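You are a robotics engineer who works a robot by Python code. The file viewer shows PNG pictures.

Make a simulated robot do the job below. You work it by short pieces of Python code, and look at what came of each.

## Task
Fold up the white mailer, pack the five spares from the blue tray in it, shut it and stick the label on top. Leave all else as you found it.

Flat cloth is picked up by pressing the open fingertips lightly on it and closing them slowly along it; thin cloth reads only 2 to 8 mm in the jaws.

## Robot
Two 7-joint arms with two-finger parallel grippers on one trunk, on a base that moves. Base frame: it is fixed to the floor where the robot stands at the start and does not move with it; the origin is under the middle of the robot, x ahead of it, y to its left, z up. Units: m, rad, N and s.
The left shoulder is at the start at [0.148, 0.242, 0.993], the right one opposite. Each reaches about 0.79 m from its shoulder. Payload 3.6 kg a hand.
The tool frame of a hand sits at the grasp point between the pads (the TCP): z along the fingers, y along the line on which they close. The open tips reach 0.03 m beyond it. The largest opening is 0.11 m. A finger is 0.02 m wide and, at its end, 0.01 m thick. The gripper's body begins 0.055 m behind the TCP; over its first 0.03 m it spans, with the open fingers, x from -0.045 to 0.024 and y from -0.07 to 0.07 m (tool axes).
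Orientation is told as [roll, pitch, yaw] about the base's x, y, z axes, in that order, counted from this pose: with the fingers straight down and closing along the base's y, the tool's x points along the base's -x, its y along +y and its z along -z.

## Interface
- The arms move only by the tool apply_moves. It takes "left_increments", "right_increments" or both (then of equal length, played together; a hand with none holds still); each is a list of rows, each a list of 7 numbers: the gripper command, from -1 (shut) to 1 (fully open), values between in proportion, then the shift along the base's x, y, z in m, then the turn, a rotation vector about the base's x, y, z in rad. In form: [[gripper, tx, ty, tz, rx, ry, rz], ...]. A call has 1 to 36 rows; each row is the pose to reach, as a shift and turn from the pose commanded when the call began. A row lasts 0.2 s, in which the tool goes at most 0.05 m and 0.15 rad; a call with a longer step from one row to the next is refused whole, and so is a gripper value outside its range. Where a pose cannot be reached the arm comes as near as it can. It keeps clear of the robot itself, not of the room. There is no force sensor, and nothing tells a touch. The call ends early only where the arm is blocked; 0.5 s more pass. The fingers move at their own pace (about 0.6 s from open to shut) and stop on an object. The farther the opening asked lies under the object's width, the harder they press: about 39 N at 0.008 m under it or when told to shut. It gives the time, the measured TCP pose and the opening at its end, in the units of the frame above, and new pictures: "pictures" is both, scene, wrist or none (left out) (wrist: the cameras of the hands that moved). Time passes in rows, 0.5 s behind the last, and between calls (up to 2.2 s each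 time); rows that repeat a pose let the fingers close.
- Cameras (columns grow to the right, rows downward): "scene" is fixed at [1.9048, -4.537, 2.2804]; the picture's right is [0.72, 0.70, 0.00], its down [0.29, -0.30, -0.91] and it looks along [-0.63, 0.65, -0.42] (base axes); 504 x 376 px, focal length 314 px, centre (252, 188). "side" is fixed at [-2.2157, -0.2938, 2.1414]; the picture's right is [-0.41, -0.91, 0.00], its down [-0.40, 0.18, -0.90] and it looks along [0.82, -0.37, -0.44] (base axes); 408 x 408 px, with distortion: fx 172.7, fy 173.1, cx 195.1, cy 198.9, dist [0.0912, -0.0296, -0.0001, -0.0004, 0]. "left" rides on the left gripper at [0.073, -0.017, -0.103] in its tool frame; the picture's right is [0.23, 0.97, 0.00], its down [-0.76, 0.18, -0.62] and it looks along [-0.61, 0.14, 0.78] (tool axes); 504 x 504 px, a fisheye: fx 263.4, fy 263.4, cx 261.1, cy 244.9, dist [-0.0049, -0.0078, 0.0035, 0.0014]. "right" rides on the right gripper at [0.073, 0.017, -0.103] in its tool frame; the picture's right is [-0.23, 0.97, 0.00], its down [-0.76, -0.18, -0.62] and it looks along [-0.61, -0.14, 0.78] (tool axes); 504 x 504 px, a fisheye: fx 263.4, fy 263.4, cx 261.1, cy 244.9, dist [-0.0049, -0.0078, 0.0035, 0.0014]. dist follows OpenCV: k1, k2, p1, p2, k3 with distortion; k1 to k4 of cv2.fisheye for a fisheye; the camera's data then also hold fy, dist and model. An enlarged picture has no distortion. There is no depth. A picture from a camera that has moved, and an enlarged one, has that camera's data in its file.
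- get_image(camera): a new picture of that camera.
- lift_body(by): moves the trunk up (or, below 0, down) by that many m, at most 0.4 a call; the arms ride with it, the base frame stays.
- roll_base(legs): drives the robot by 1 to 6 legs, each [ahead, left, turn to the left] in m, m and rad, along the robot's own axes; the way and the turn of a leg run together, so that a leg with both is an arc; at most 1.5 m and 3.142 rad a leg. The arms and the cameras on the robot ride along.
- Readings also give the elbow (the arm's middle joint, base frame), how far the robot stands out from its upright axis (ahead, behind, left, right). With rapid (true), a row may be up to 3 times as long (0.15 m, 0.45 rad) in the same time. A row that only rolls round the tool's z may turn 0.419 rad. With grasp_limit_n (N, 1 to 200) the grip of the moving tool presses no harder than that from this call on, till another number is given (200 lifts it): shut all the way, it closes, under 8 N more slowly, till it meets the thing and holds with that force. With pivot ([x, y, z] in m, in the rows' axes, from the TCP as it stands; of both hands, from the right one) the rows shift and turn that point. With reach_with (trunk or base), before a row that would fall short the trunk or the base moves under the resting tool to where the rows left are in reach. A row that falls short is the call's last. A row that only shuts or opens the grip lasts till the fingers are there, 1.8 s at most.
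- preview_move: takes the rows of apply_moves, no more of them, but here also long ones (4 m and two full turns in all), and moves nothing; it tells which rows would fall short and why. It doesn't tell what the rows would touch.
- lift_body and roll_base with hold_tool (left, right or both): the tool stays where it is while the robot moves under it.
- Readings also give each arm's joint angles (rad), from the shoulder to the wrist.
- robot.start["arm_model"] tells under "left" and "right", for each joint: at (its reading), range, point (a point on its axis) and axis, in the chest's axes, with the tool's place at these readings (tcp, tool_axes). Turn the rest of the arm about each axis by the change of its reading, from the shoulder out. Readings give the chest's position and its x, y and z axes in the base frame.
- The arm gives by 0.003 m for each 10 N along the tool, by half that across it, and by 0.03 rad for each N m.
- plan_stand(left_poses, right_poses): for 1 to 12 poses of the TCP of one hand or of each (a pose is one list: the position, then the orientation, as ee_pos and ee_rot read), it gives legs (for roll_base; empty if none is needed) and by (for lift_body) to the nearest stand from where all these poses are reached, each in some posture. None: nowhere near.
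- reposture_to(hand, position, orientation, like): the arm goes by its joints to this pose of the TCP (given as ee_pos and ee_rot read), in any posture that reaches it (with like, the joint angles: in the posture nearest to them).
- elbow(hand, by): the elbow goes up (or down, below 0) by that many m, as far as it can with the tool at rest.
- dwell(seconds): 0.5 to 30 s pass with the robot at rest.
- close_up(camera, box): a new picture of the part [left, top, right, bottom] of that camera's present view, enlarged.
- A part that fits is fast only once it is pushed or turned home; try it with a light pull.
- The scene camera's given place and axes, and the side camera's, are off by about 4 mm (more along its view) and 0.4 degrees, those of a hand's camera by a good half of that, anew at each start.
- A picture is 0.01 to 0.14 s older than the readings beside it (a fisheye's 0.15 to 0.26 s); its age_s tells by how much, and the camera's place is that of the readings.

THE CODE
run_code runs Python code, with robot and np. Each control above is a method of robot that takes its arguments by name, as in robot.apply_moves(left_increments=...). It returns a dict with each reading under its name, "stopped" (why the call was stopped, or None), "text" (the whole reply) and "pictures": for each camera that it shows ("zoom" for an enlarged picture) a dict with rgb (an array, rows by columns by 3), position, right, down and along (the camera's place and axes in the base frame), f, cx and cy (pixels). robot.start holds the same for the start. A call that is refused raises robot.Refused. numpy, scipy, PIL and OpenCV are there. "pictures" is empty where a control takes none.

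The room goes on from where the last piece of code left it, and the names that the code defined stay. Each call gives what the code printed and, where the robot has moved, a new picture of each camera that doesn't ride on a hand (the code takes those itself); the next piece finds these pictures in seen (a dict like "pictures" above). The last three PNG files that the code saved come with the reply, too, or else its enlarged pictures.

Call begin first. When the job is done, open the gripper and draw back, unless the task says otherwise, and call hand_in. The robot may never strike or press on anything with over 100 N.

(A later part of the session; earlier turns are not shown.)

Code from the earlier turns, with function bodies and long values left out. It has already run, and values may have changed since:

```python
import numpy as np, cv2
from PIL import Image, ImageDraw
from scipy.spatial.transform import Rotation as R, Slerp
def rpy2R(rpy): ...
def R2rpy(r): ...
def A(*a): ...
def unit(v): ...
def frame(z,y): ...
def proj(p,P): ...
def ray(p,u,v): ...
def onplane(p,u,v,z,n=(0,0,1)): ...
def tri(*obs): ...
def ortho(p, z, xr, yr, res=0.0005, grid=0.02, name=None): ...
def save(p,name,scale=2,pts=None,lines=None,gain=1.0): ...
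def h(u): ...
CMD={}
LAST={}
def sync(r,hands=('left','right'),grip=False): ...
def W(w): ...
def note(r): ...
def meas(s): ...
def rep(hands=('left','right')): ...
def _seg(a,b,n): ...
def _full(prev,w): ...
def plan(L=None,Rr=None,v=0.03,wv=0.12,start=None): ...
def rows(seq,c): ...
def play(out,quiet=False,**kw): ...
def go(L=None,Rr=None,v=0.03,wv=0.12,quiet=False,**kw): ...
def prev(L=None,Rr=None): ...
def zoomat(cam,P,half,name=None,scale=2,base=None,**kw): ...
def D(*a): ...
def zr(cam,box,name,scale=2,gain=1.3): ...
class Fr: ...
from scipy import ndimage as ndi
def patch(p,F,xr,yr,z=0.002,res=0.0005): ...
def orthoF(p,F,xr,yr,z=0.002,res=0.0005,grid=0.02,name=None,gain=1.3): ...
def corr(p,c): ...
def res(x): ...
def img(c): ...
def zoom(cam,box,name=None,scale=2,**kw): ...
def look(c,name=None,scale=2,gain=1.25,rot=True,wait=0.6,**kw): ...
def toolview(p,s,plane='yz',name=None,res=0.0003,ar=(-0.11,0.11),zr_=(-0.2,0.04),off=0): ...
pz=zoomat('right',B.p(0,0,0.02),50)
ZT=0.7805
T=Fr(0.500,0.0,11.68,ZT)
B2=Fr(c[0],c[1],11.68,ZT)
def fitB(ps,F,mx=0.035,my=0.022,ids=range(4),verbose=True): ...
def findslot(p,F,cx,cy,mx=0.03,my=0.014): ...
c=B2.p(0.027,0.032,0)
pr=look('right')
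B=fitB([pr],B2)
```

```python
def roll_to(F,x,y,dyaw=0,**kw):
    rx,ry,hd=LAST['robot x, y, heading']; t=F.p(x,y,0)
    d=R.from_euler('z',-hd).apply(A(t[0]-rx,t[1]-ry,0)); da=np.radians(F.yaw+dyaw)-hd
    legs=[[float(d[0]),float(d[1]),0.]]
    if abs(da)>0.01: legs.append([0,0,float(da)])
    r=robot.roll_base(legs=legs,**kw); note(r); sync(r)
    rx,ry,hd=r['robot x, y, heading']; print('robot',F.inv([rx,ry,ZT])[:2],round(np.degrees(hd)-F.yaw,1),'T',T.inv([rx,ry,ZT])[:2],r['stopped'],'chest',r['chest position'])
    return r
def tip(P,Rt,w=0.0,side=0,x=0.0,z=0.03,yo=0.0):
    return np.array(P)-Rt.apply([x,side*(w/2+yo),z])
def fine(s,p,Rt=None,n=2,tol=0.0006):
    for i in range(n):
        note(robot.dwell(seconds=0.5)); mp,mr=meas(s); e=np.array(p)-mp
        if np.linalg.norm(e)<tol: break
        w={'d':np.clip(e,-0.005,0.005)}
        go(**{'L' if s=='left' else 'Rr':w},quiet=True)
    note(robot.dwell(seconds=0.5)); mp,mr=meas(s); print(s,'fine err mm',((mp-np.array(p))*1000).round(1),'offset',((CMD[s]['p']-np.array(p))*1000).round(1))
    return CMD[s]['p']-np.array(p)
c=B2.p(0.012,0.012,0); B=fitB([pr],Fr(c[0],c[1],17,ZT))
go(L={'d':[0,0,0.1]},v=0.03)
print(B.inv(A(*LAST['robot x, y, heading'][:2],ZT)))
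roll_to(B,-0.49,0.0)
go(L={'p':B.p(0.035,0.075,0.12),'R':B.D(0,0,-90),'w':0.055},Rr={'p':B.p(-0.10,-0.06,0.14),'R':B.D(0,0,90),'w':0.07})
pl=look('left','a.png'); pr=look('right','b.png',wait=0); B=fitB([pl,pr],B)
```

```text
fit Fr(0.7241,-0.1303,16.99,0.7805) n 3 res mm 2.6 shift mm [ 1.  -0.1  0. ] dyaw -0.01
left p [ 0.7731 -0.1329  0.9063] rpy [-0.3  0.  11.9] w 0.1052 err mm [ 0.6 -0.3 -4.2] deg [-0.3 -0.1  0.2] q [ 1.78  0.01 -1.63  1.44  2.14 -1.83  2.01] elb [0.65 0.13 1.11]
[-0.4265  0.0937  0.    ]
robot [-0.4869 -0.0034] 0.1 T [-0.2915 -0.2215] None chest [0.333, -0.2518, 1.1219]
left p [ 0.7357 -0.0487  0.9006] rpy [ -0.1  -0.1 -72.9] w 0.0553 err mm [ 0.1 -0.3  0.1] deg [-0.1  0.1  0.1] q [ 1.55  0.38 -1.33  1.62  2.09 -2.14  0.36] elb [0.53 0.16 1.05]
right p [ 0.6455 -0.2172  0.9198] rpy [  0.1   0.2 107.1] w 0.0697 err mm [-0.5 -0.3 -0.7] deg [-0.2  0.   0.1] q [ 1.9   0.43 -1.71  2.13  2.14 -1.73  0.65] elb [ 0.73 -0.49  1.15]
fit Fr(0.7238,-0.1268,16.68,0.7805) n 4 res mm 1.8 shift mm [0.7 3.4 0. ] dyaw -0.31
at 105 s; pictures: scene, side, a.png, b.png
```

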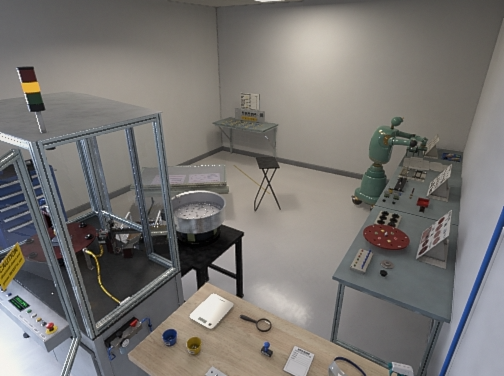

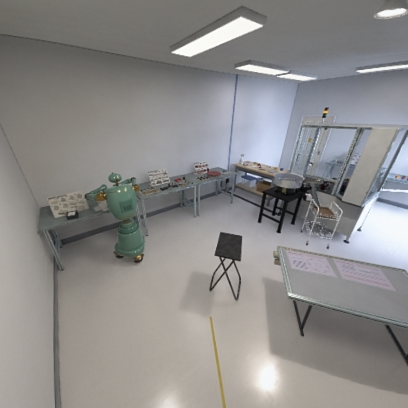

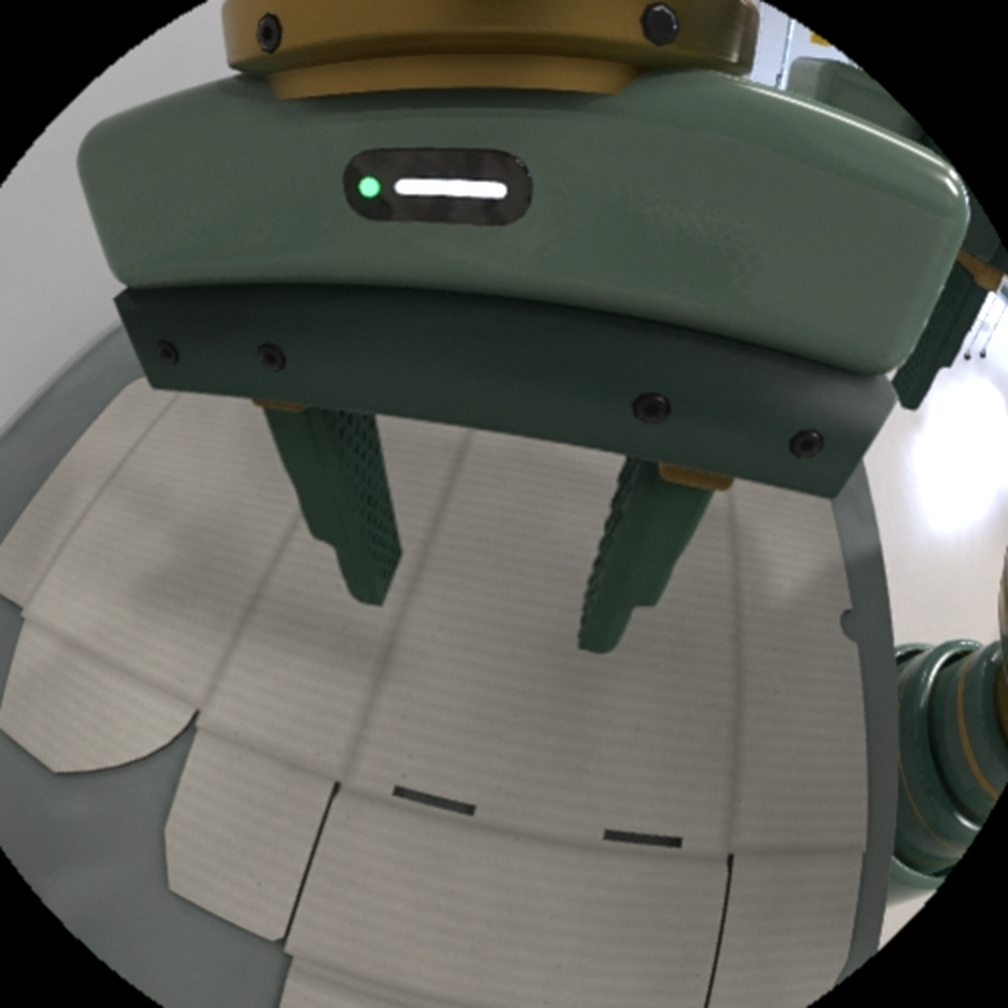

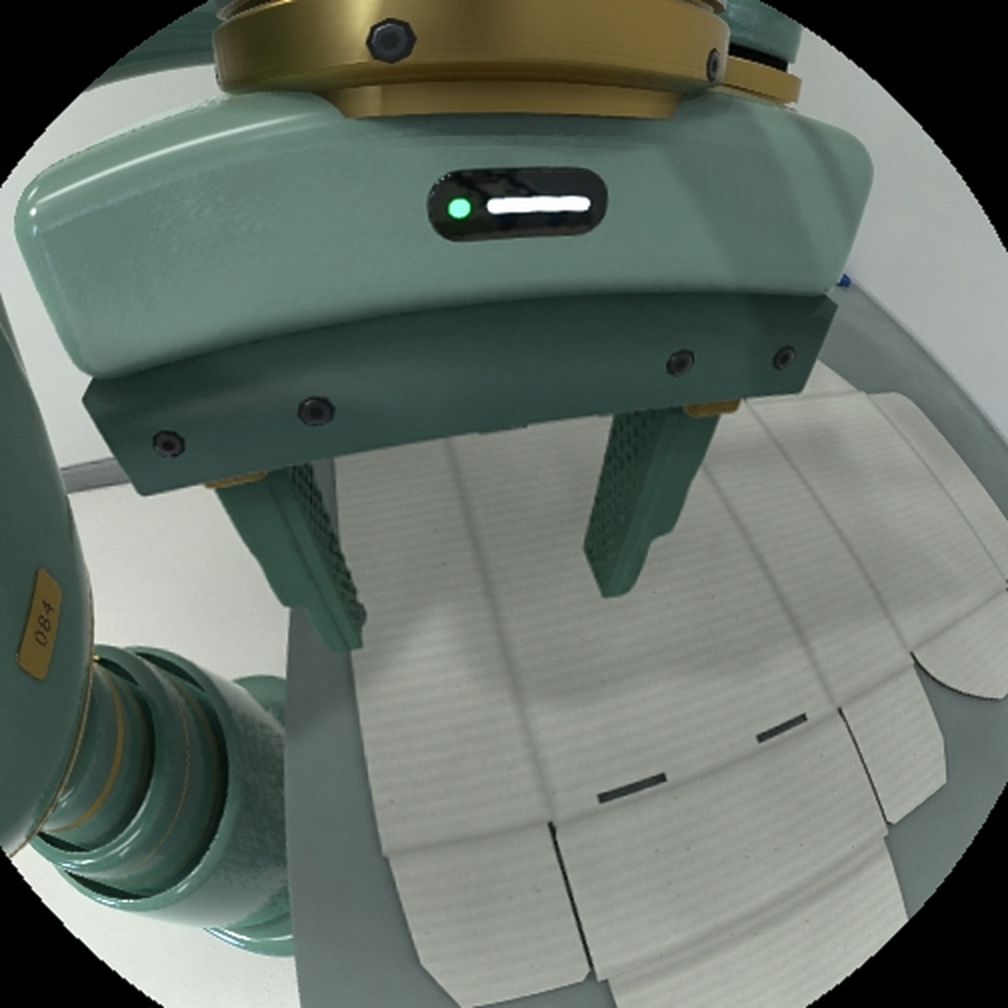

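```python
ph=np.radians(5); Rf=B.F([np.sin(ph),0,-np.cos(ph)],[-np.cos(ph),0,-np.sin(ph)])
P0=tip(B.p(-0.166,-0.04,0.0009),Rf,0.07,+1)
go(L=[{'p':B.p(0.035,0.075,0.04),'R':B.D(0,0,-90)},{'p':B.p(0.035,0.075,0.028),'v':0.005}],Rr=[{'p':P0+A(0,0,0.015),'R':Rf},{'p':P0+A(0,0,0.004)}])
for dz in [0.002,0.0005,-0.001,-0.0025]:
    go(Rr={'p':P0+A(0,0,dz)},quiet=True); note(robot.dwell(seconds=0.5)); print(dz,((meas('right')[0]-P0)*1000).round(1))
pr=look('right','a.png'); pz=zoomat('right',B.p(-0.14,-0.05,0.01),60); Image.fromarray(pz['rgb']).rotate(180).resize((1008,1008),Image.LANCZOS).save('b.png')
```

```text
left p [ 0.7357 -0.0447  0.8129] rpy [  0.1   0.1 -73.5] w 0.055 err mm [-0.1  0.2  4.4] deg [ 0.1 -0.1 -0.1] q [ 1.33  0.36 -1.31  1.55  1.82 -2.02  0.21] elb [0.52 0.14 0.99]
right p [ 0.6064 -0.2053  0.8165] rpy [ -5.1   0.  106.9] w 0.0697 err mm [-0.7 -1.8 -1.8] deg [ 0.  -0.1  0.2] q [ 1.68  0.3  -1.88  2.15  1.71 -1.65  0.84] elb [ 0.73 -0.45  1.08]
0.002 [-0.9  1.   1.4]
0.0005 [-1.2 -0.2  0.1]
-0.001 [-1.2 -0.2 -0. ]
-0.0025 [-1.1 -0.2 -0.2]
at 111 s; pictures: scene, side, a.png, b.png
```

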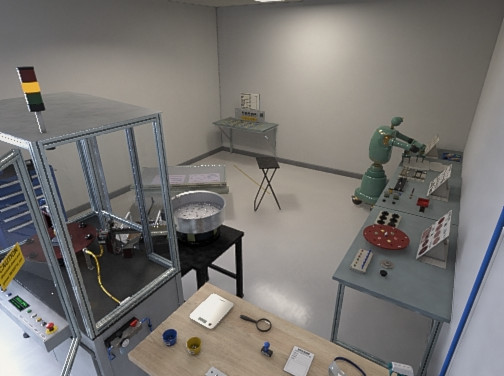

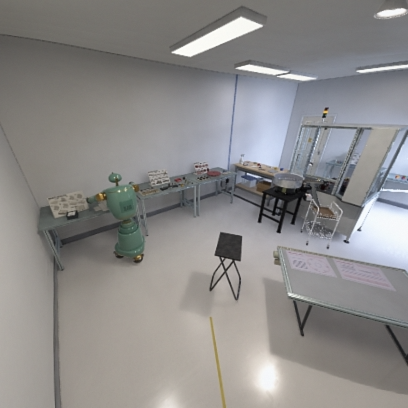

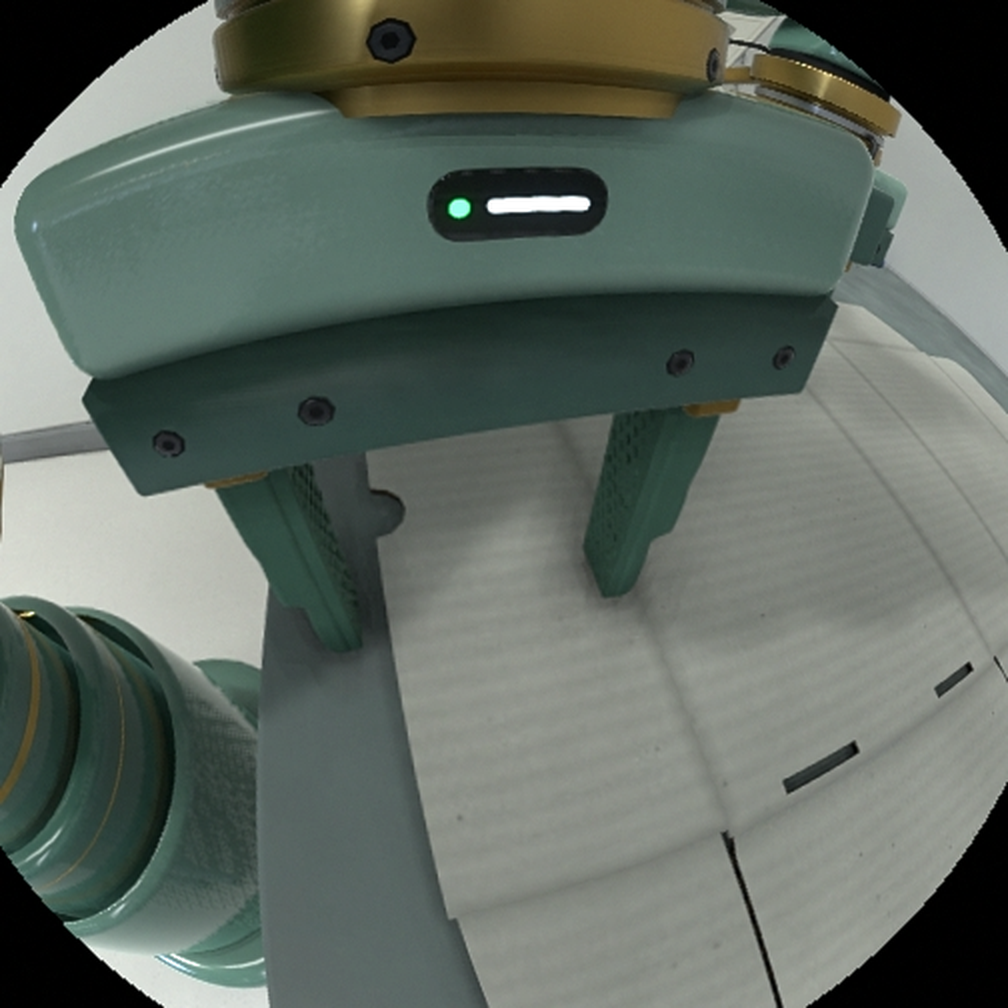

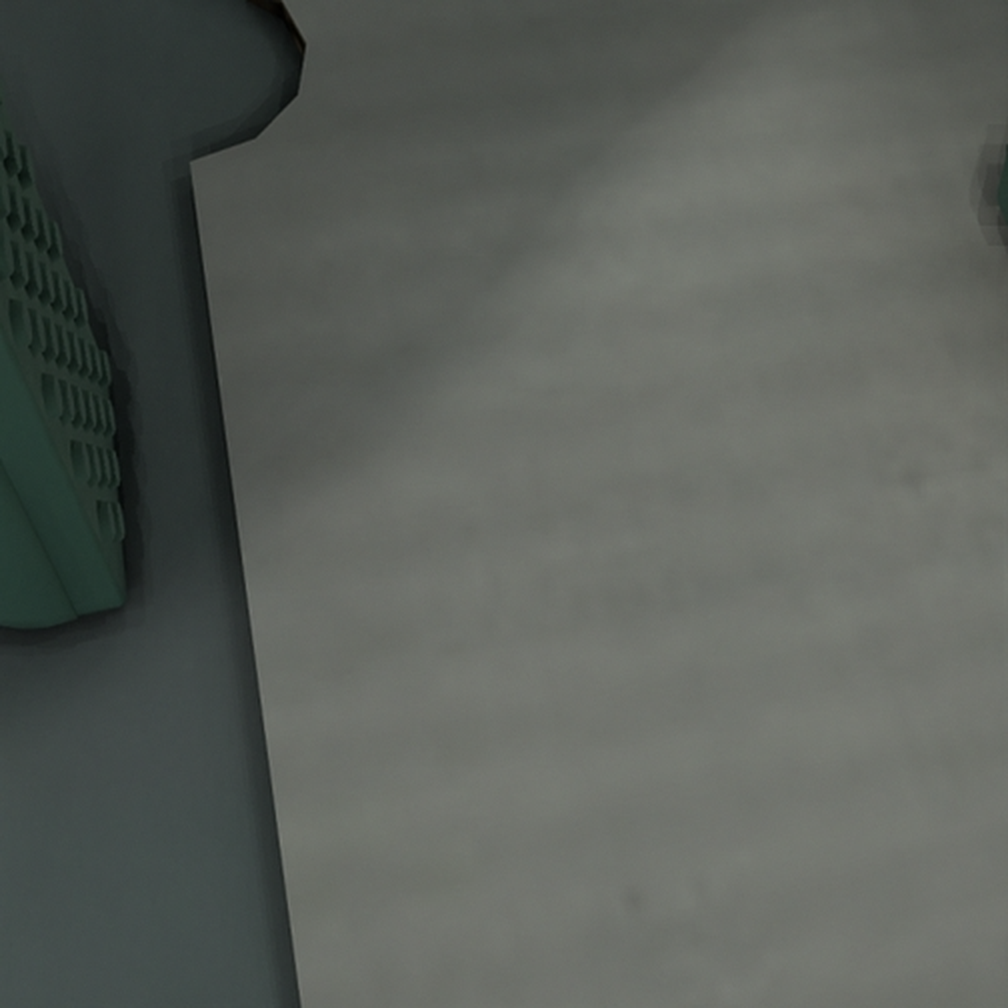

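```python
go(Rr={'p':P0+A(0,0,0.0005)},quiet=True)
go(Rr=[{'w':0.036,'n':6},{'n':4}],grasp_limit_n=3)
w=LAST['right_width']; print('w',w, 'pad at',B.inv(meas('right')[0]+Rf.apply([0,w/2,0.03])))
pr=look('right','a.png')
def arc(al,L=0.077): return A(L*(1-np.cos(np.radians(al))),0,L*np.sin(np.radians(al)))
Pc=CMD['right']['p'].copy()
go(Rr=[{'p':Pc+B.v(arc(a))} for a in np.arange(2,16.1,2)])
pr=look('right','b.png'); print(LAST['right_width'])
```

```text
right p [ 0.6079 -0.2025  0.8155] rpy [ -5.   -0.1 106.5] w 0.0365 err mm [0.8 1.  0.7] deg [ 0.1 -0.  -0.2] q [ 1.68  0.3  -1.88  2.15  1.7  -1.64  0.85] elb [ 0.73 -0.45  1.08]
w 0.0365 pad at [-0.1483 -0.0392  0.0035]
right p [ 0.6097 -0.2018  0.8353] rpy [ -5.   -0.1 106.5] w 0.0369 err mm [-0.3  0.9 -0.8] deg [ 0.1 -0.  -0.2] q [ 1.73  0.3  -1.86  2.16  1.77 -1.65  0.85] elb [ 0.73 -0.45  1.09]
0.0369
at 118 s; pictures: scene, side, a.png, b.png
```

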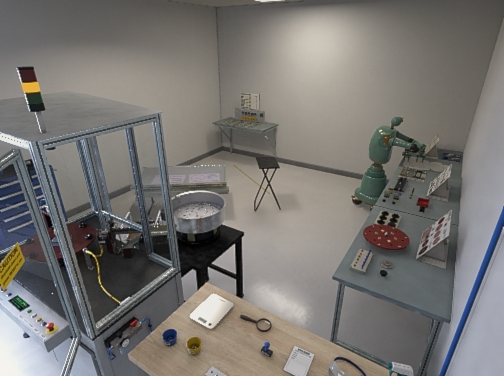

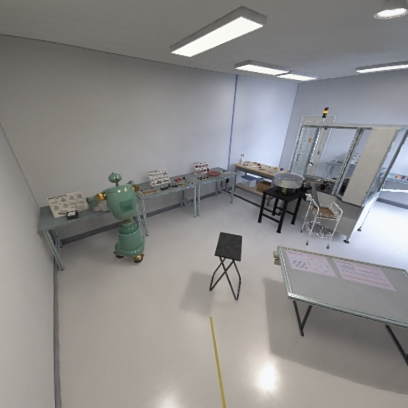

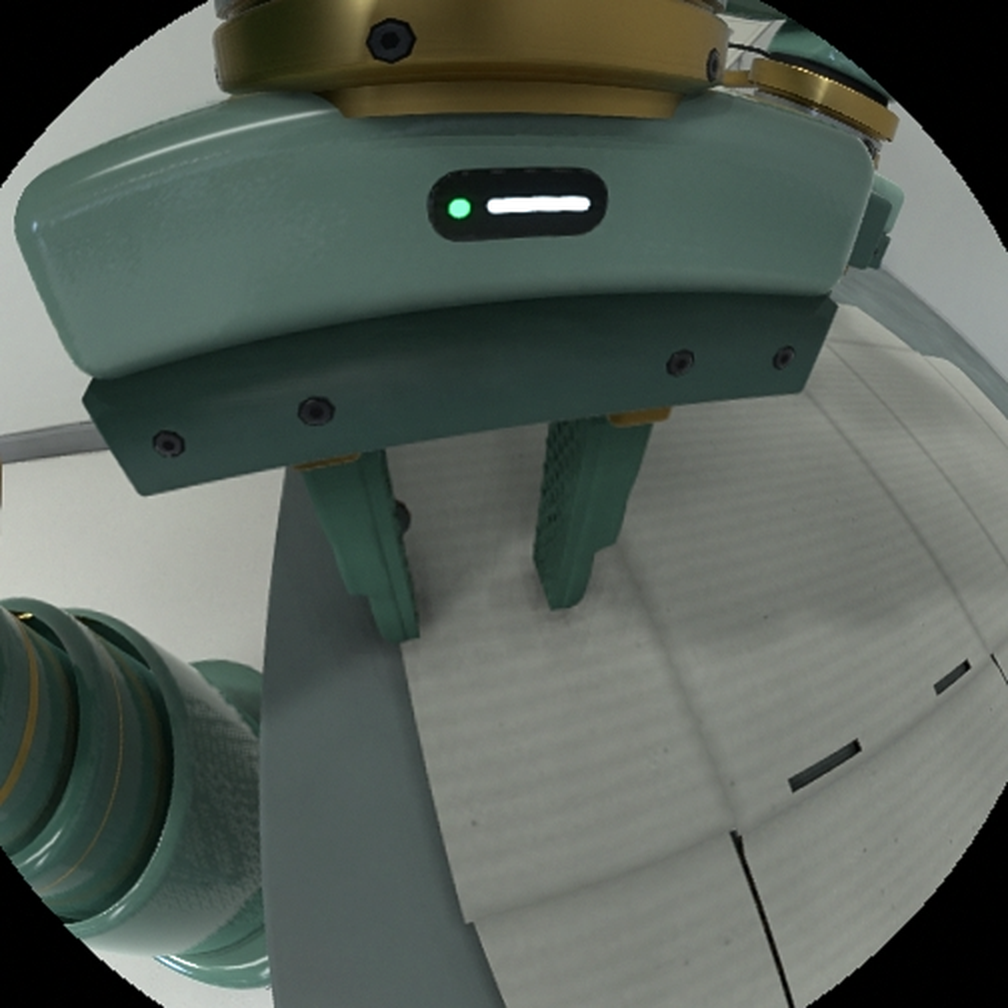

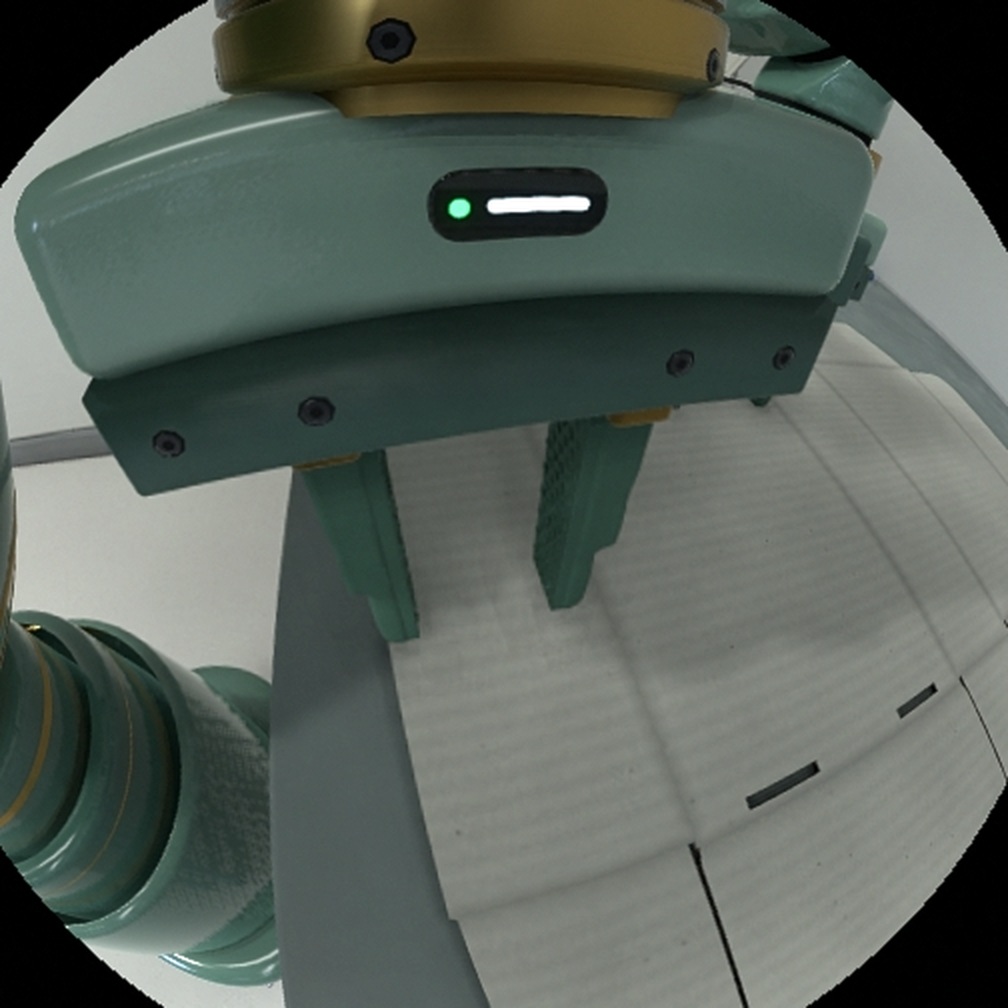

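```python
def zshow(cam,P,half,name,gain=1.4):
    pz=zoomat(cam,P,half); Image.fromarray(np.clip(pz['rgb']*float(gain),0,255).astype(np.uint8)).rotate(180).resize((1008,1008),Image.LANCZOS).save(name); return pz
pl=img('left'); B=fitB([pl,pr],B)
ph=np.radians(3); Rf=B.F([np.sin(ph),0,-np.cos(ph)],[-np.cos(ph),0,-np.sin(ph)])
P0=tip(B.p(-0.163,-0.04,0.00055),Rf,0.095,+1)
go(Rr=[{'p':P0+A(0,0,0.012),'R':Rf,'w':0.095,'n':6},{'p':P0+A(0,0,0.003),'v':0.005}],grasp_limit_n=30)
off=fine('right',P0+A(0,0,0.003))
go(Rr={'p':P0+off+A(0,0,-0.0012)})
pr=look('right'); w=LAST['right_width']; pad=meas('right')[0]+Rf.apply([0,w/2,0.03]); print('w',w, 'pad at',B.inv(pad))
zshow('right',pad,35,'a.png')
go(Rr=[{'w':0.075,'n':6},{'n':4}],grasp_limit_n=4)
pr=look('right'); w=LAST['right_width']; pad=meas('right')[0]+Rf.apply([0,w/2,0.03]); print('w',w, 'pad at',B.inv(pad))
zshow('right',pad,35,'b.png');
```

```text
fit Fr(0.7249,-0.1269,17.97,0.7805) n 4 res mm 1.5 shift mm [ 1.1 -0.4  0. ] dyaw 1.28
right p [ 0.6263 -0.1997  0.8162] rpy [ -3.2  -0.2 107.9] w 0.0949 err mm [ 0.4  1.3 -0.3] deg [ 0.2 -0.1 -0. ] q [ 1.68  0.33 -1.86  2.08  1.75 -1.62  0.71] elb [ 0.73 -0.46  1.08]
right fine err mm [-0.3 -0.9  0.1] offset [-0.5 -0.4  0.2]
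right p [ 0.6254 -0.2022  0.8132] rpy [ -3.    0.1 108.1] w 0.0949 err mm [ 0.  -0.8  0.7] deg [-0.1  0.   0.1] q [ 1.67  0.32 -1.86  2.08  1.74 -1.62  0.7 ] elb [ 0.73 -0.46  1.07]
w 0.0946 pad at [-0.1636 -0.041   0.0003]
right p [ 0.624  -0.2015  0.813 ] rpy [ -2.5  -0.1 108.2] w 0.0753 err mm [-1.4 -0.1  0.5] deg [-0.1  0.5  0.2] q [ 1.66  0.33 -1.86  2.08  1.75 -1.62  0.7 ] elb [ 0.73 -0.46  1.07]
w 0.0753 pad at [-0.1551 -0.0399  0.0006]
at 126 s; pictures: scene, side, a.png, b.png
```

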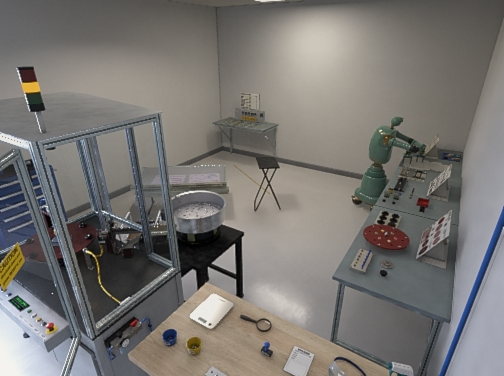

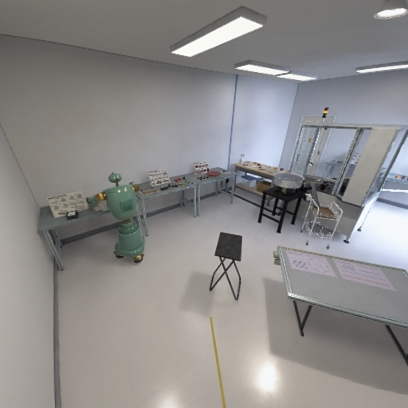

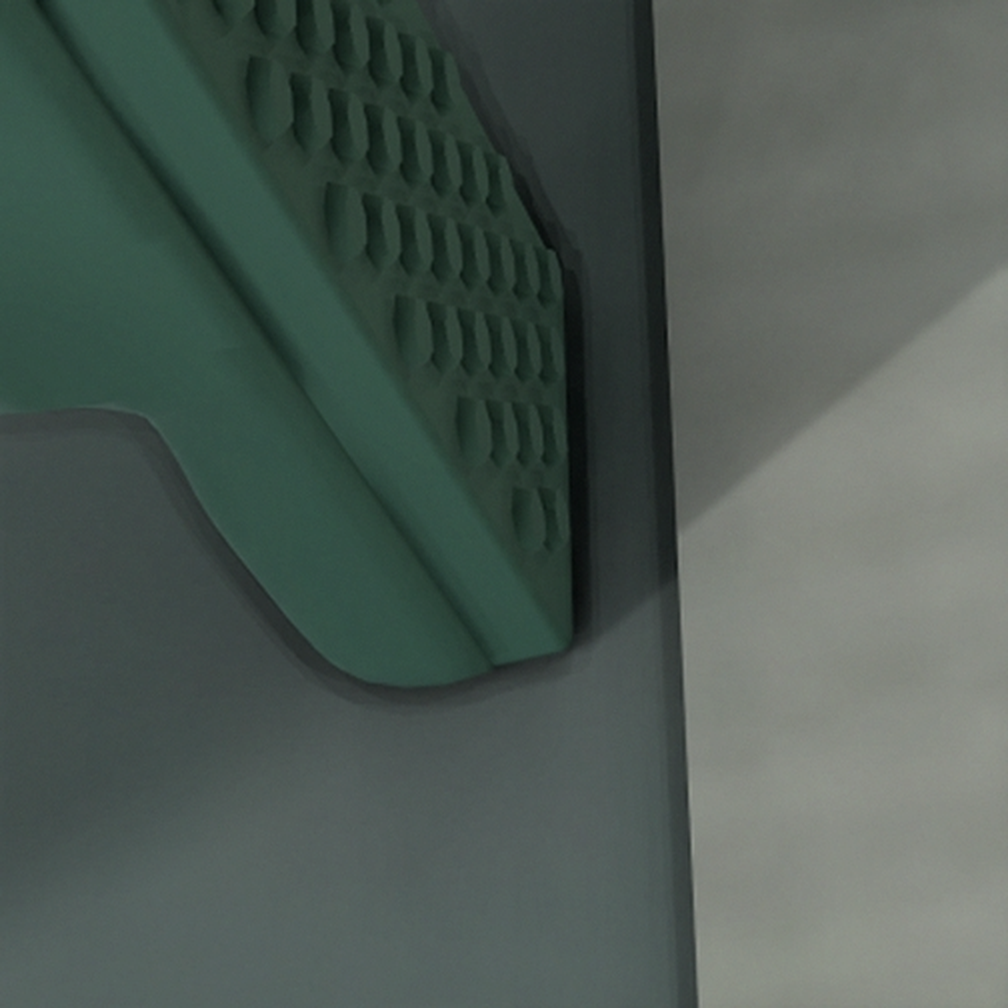

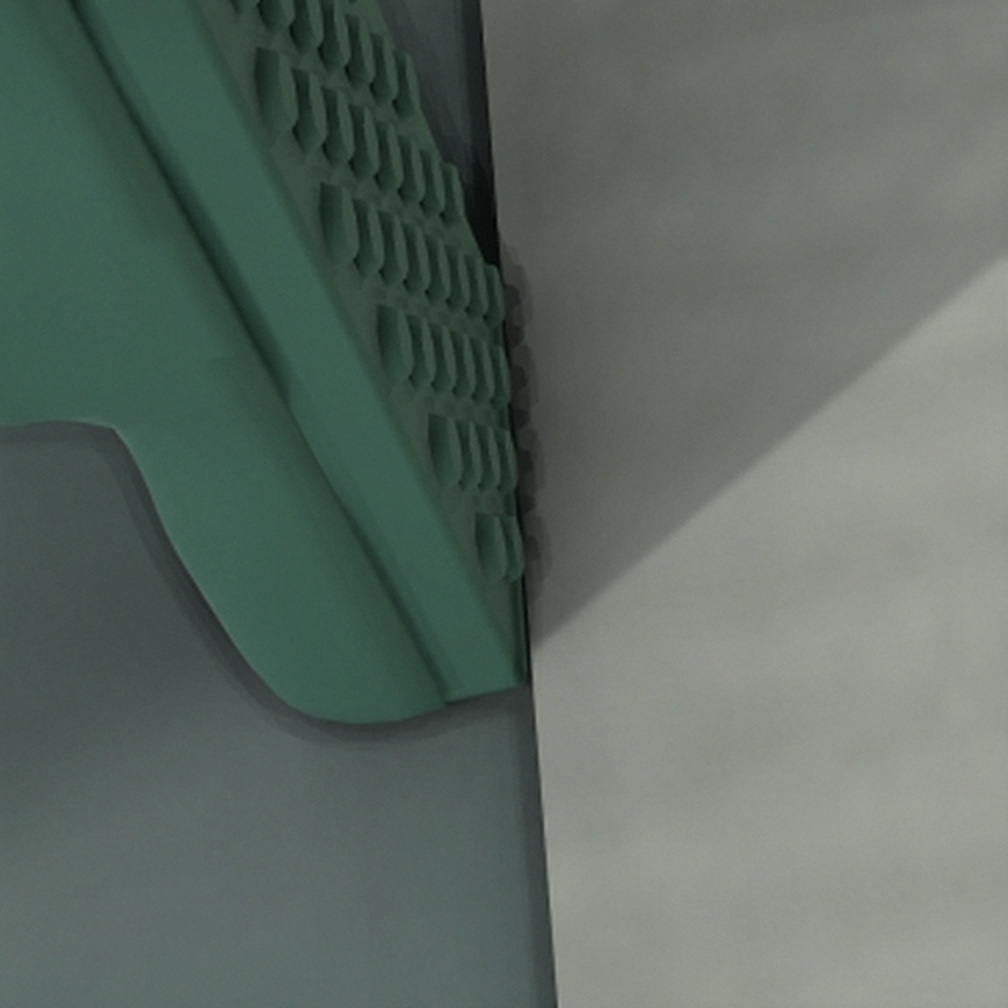

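```python
Pc=CMD['right']['p'].copy()
go(Rr=[{'p':Pc+B.v(arc(a)+A(0.001*a/20,0,0))} for a in np.arange(1,20.1,1)])
pr=look('right','b.png'); print(LAST['right_width']); pl=img('left'); B=fitB([pl,pr],B)
```

```text
right p [ 0.6315 -0.1986  0.8375] rpy [ -2.8  -0.1 108.2] w 0.0748 err mm [ 0.8  1.1 -1.3] deg [0.  0.2 0.3] q [ 1.73  0.33 -1.83  2.09  1.83 -1.63  0.69] elb [ 0.73 -0.46  1.09]
0.0748
fit Fr(0.7265,-0.1250,18.23,0.7805) n 4 res mm 0.6 shift mm [2.1 1.3 0. ] dyaw 0.26
at 131 s; pictures: scene, side, b.png
```

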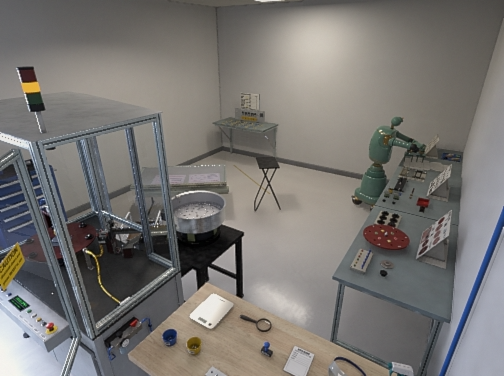

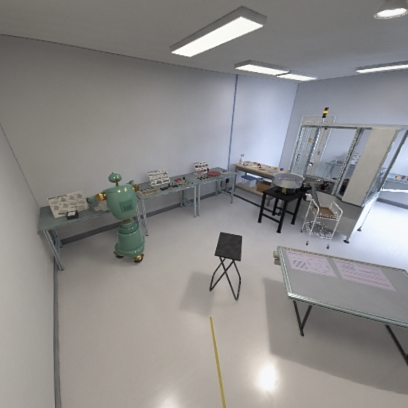

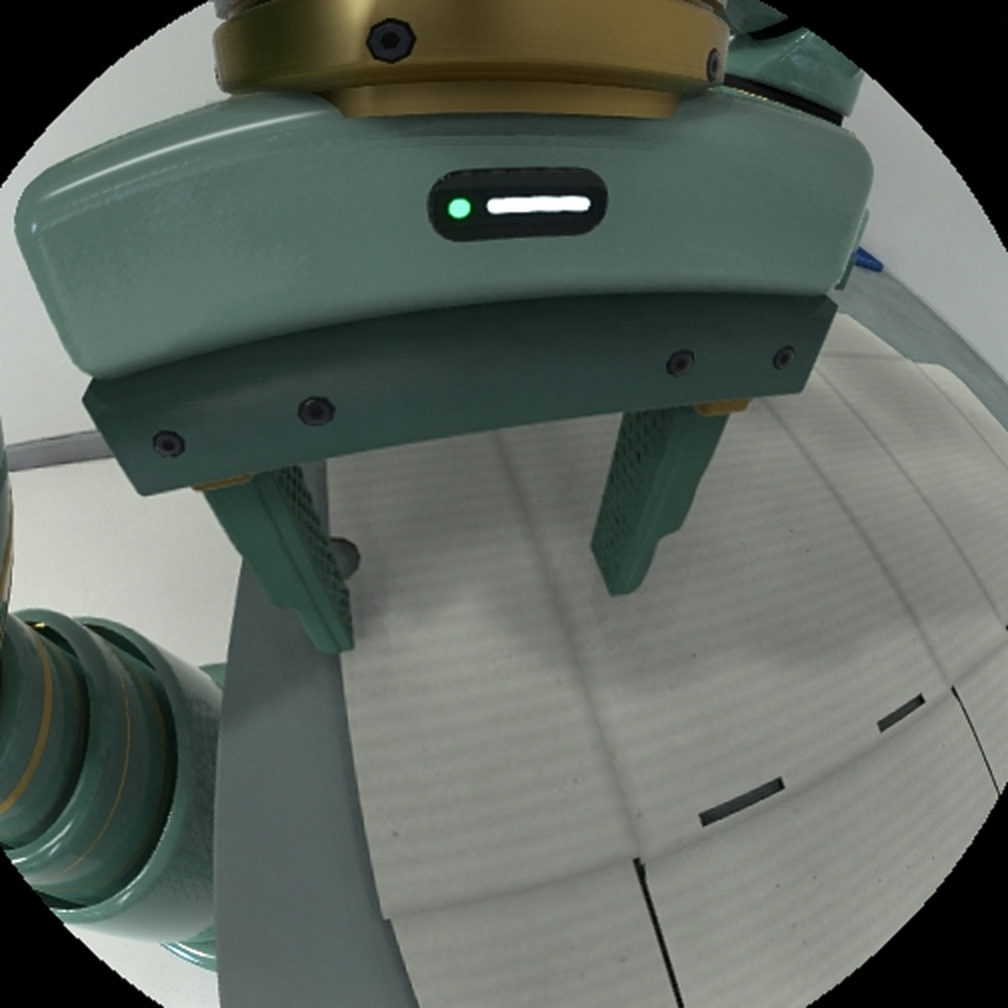

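```python
Rf=B.F([np.sin(ph),0,-np.cos(ph)],[-np.cos(ph),0,-np.sin(ph)])
P0=tip(B.p(-0.163,-0.04,0.00055),Rf,0.095,+1)
go(Rr=[{'p':P0+A(0,0,0.012),'R':Rf,'w':0.095,'n':6},{'p':P0+A(0,0,0.003),'v':0.005}],L={'p':B.p(0.033,0.075,0.026)},grasp_limit_n=30)
off=fine('right',P0+A(0,0,0.003))
go(Rr={'p':P0+off+A(0,0,-0.001)},quiet=True)
go(Rr=[{'w':0.078,'n':6},{'n':2}],grasp_limit_n=6)
def padpos(s='right',side=1):
    p,r=meas(s); return p+r.apply([0,side*LAST[s+'_width']/2,0.03])
ims=[]
def snap(cam,P,half=45):
    note(robot.dwell(seconds=0.5)); pz=zoomat(cam,P,half); ims.append(np.clip(pz['rgb'][::-1,::-1]*1.4,0,255).astype(np.uint8)); return pz
def sheet(name,cols=3):
    L=list(ims)
    while len(L)%cols: L.append(np.zeros_like(L[0]))
    Image.fromarray(np.vstack([np.hstack(L[i:i+cols]) for i in range(0,len(L),cols)])).save(name); ims.clear()
Pc=CMD['right']['p'].copy()
for dz,dx in [(0,0),(0.002,0.0005),(0.004,0.001),(0.006,0.0015),(0.009,0.002),(0.012,0.003)]:
    go(Rr={'p':Pc+B.v(dx,0,dz)},quiet=True); snap('right',B.p(-0.15,-0.075,0.005),70); print(dz,B.inv(padpos()),LAST['right_width'],B.Rz.inv().apply(meas('right')[0]-CMD['right']['p'])*1000)
sheet('a.png')
```

```text
left p [ 0.7356 -0.0454  0.8124] rpy [  0.1  -0.1 -73.3] w 0.0547 err mm [ 1.2 -2.   5.9] deg [-0.1 -0.1 -0. ] q [ 1.33  0.37 -1.31  1.56  1.82 -2.01  0.21] elb [0.52 0.15 0.99]
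right p [ 0.6274 -0.1993  0.8168] rpy [ -3.1  -0.2 108.2] w 0.095 err mm [-0.3  0.3  0.3] deg [ 0.2 -0.   0. ] q [ 1.68  0.32 -1.86  2.07  1.75 -1.61  0.69] elb [ 0.73 -0.46  1.08]
right fine err mm [-0.2  0.   0.1] offset [ 0.4 -0.3 -0.4]
right p [ 0.6267 -0.1988  0.8124] rpy [ -2.8   0.2 108.6] w 0.0782 err mm [-1.5  1.2  0.3] deg [-0.3  0.2  0.3] q [ 1.67  0.32 -1.86  2.06  1.75 -1.61  0.69] elb [ 0.73 -0.46  1.08]
0 [-0.1555 -0.0392  0.0001] 0.0782 [-1.0475  1.574   0.3103]
0.002 [-0.1553 -0.0394  0.0006] 0.0783 [-1.2938  1.3852 -1.1897]
0.004 [-0.1557 -0.04    0.0031] 0.0783 [-2.2027  0.7829 -0.6897]
0.006 [-0.1564 -0.0404  0.0042] 0.0789 [-2.9865  0.5605 -1.6897]
0.009 [-0.1549 -0.0397  0.0085] 0.0789 [-2.0027  1.2299 -0.3897]
0.012 [-0.1542 -0.0398  0.0121] 0.0786 [-2.5915  1.1998  0.4103]
at 145 s; pictures: scene, side, a.png
```

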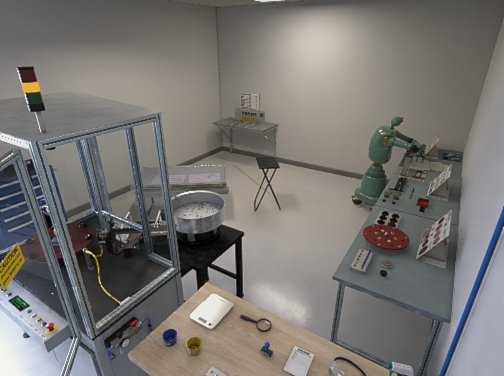

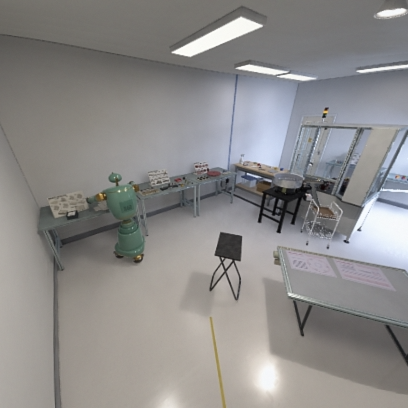

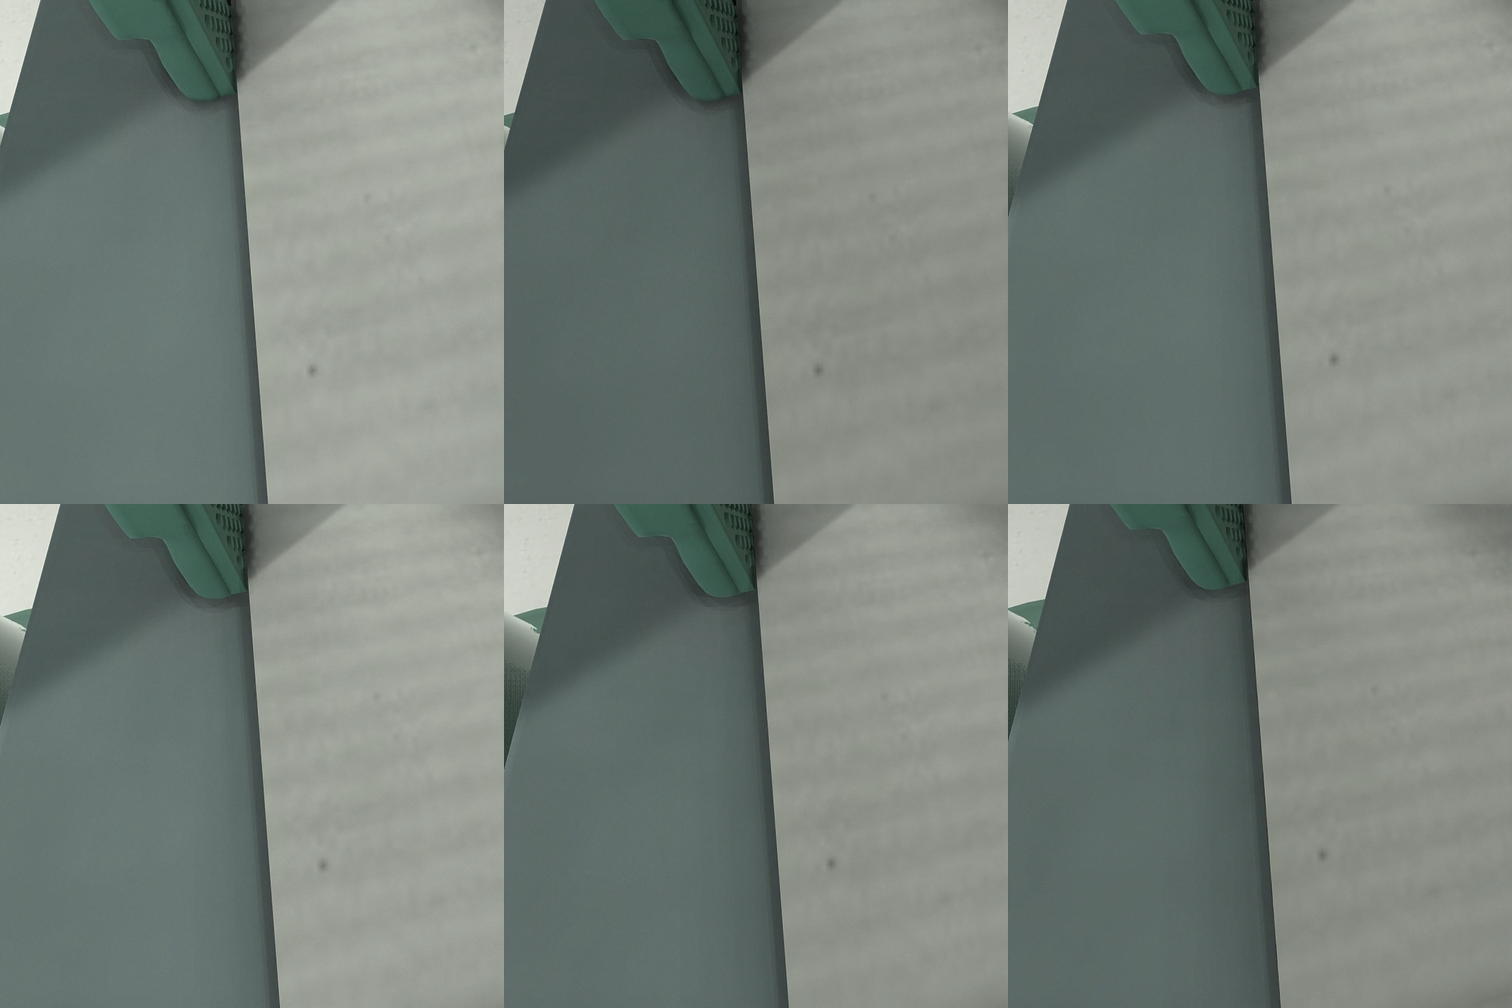

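```python
go(Rr=[{'p':Pc+B.v(arc(a)+A(0.0025,0,0))} for a in np.arange(10,30.1,2)])
snap('right',B.p(-0.12,-0.075,0.03),140)
go(Rr=[{'p':Pc+B.v(arc(a)+A(0.0025,0,-0.006*(a-30)/20))} for a in np.arange(32,50.1,2)])
snap('right',B.p(-0.12,-0.075,0.03),140)
sheet('b.png',2); pr=look('right','a.png')
```

```text
right p [ 0.6405 -0.1946  0.8512] rpy [ -3.    0.3 108.3] w 0.0779 err mm [0.1 1.4 0.6] deg [-0.3 -0.1  0.1] q [ 1.77  0.33 -1.82  2.06  1.87 -1.64  0.66] elb [ 0.73 -0.46  1.11]
right p [ 0.6563 -0.1881  0.8645] rpy [ -3.    0.3 108.3] w 0.0779 err mm [-0.4  2.5 -0.6] deg [-0.3 -0.1  0.1] q [ 1.78  0.33 -1.77  2.02  1.93 -1.68  0.61] elb [ 0.74 -0.46  1.11]
at 151 s; pictures: scene, side, b.png, a.png
```

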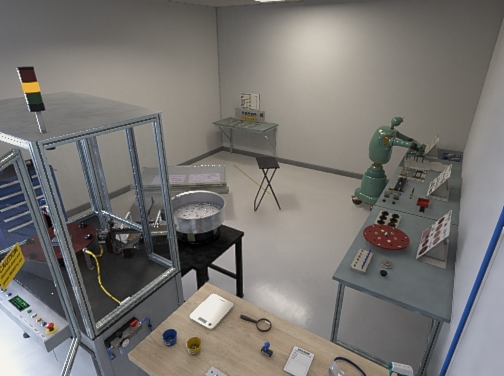

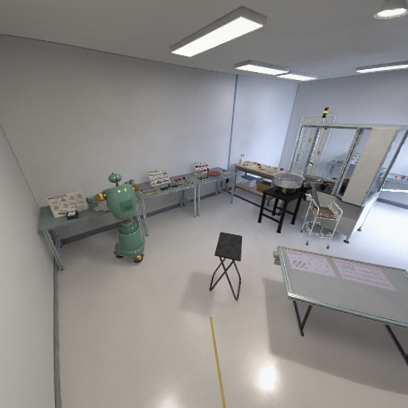

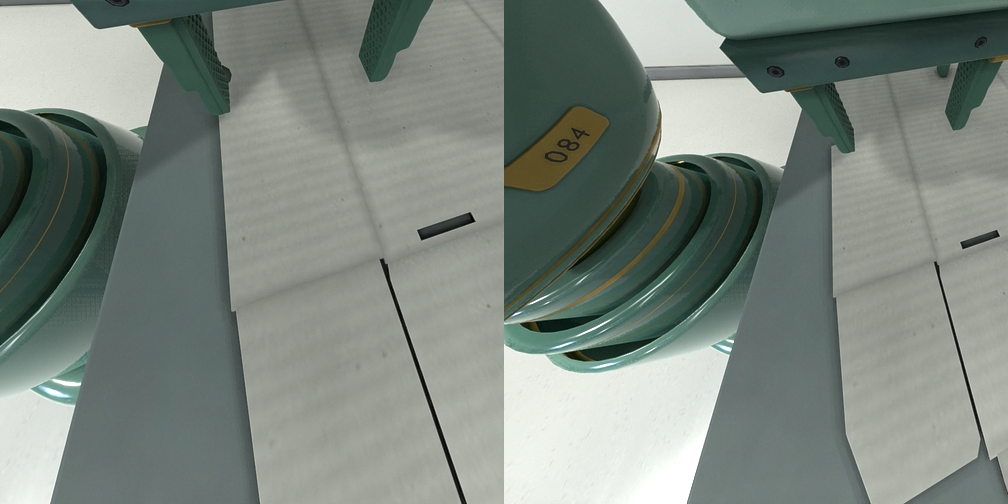

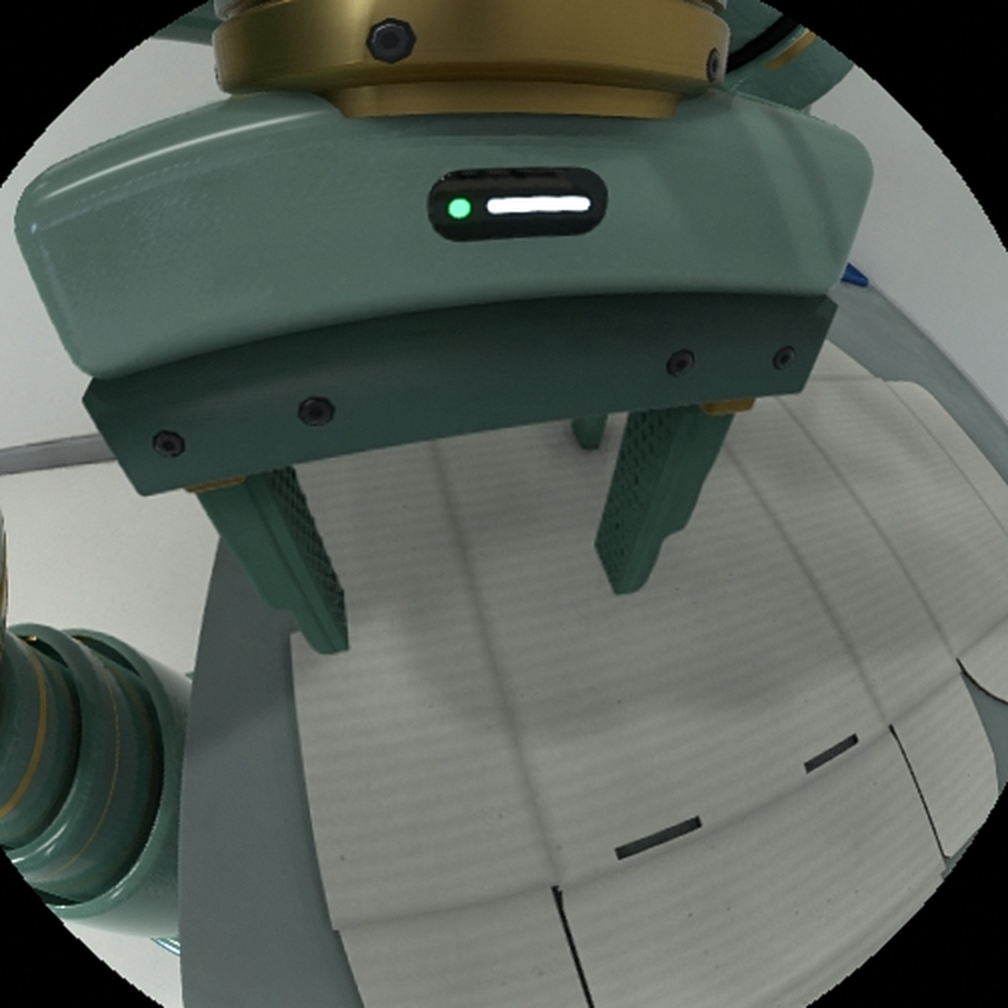

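```python
pl=img('left'); B=fitB([pl,pr],B); print(T.inv(B.o), B.inv([0.6993,0.2213,0.78]))
go(L={'d':[0,0,0.08]},Rr={'d':[0,0,0.04]},grasp_limit_n=200)
go(L={'p':B.p(0.10,0.235,0.08),'R':B.D(0,0,0),'g':-1},Rr={'p':B.p(0.10,-0.235,0.08),'R':B.D(0,0,0),'g':-1})
go(L={'p':B.p(0.10,0.235,0.0297)},Rr={'p':B.p(0.10,-0.235,0.0297)},v=0.01)
t=T.inv(B.o); c=T.p(0.128,t[1]-0.005,0); B3=Fr(c[0],c[1],11.68,ZT)
pl=look('left','a.png'); pr=look('right','b.png',wait=0)
prev(L={'p':B3.p(0.09,0.235,0.0297),'R':B3.D(0,0,0)},Rr={'p':B3.p(0.09,-0.235,0.0297),'R':B3.D(0,0,0)});
```

```text
fit Fr(0.7319,-0.1244,19.50,0.7805) n 4 res mm 0.6 shift mm [ 5.4 -1.1  0. ] dyaw 1.27
[ 0.202  -0.1688  0.    ] [ 0.0846  0.3368 -0.0005]
left p [ 0.7333 -0.0429  0.8841] rpy [  0.    0.2 -73.2] w 0.0552 err mm [-1.1  0.5 -2.4] deg [0.2 0.  0.1] q [ 1.51  0.4  -1.33  1.63  2.05 -2.12  0.34] elb [0.53 0.16 1.05]
right p [ 0.6554 -0.1899  0.9065] rpy [ -3.    0.3 108.3] w 0.0779 err mm [-1.3  0.7  1.4] deg [-0.3 -0.1  0.1] q [ 1.88  0.34 -1.74  2.04  2.06 -1.7   0.62] elb [ 0.74 -0.46  1.14]
left p [0.747  0.1306 0.8607] rpy [-0.1  0.1 19.4] w 0.0 err mm [-0.8  0.1  0.2] deg [-0.1  0.1 -0.1] q [ 1.55  0.68 -1.42  1.42  2.   -1.88  1.38] elb [0.47 0.23 1.06]
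right p [ 0.904  -0.3123  0.86  ] rpy [-0.1  0.2 19.5] w 0.0 err mm [-0.7  0.2 -0.5] deg [-0.2  0.1 -0. ] q [ 1.81  0.56 -1.86  1.28  2.14 -1.58  1.13] elb [ 0.73 -0.53  1.12]
left p [0.7483 0.1307 0.8096] rpy [-0.1  0.1 19.3] w 0.0 err mm [ 0.5  0.2 -0.6] deg [-0.1  0.1 -0.2] q [ 1.45  0.65 -1.42  1.36  1.88 -1.77  1.29] elb [0.48 0.22 1.03]
right p [ 0.9041 -0.3125  0.8094] rpy [-0.1  0.1 19.5] w 0.0 err mm [-0.6  0.  -0.8] deg [-0.1  0.  -0. ] q [ 1.71  0.53 -1.85  1.23  2.05 -1.49  1.08] elb [ 0.73 -0.53  1.09]
every row is in reach
at 158 s; pictures: scene, side, a.png, b.png
```

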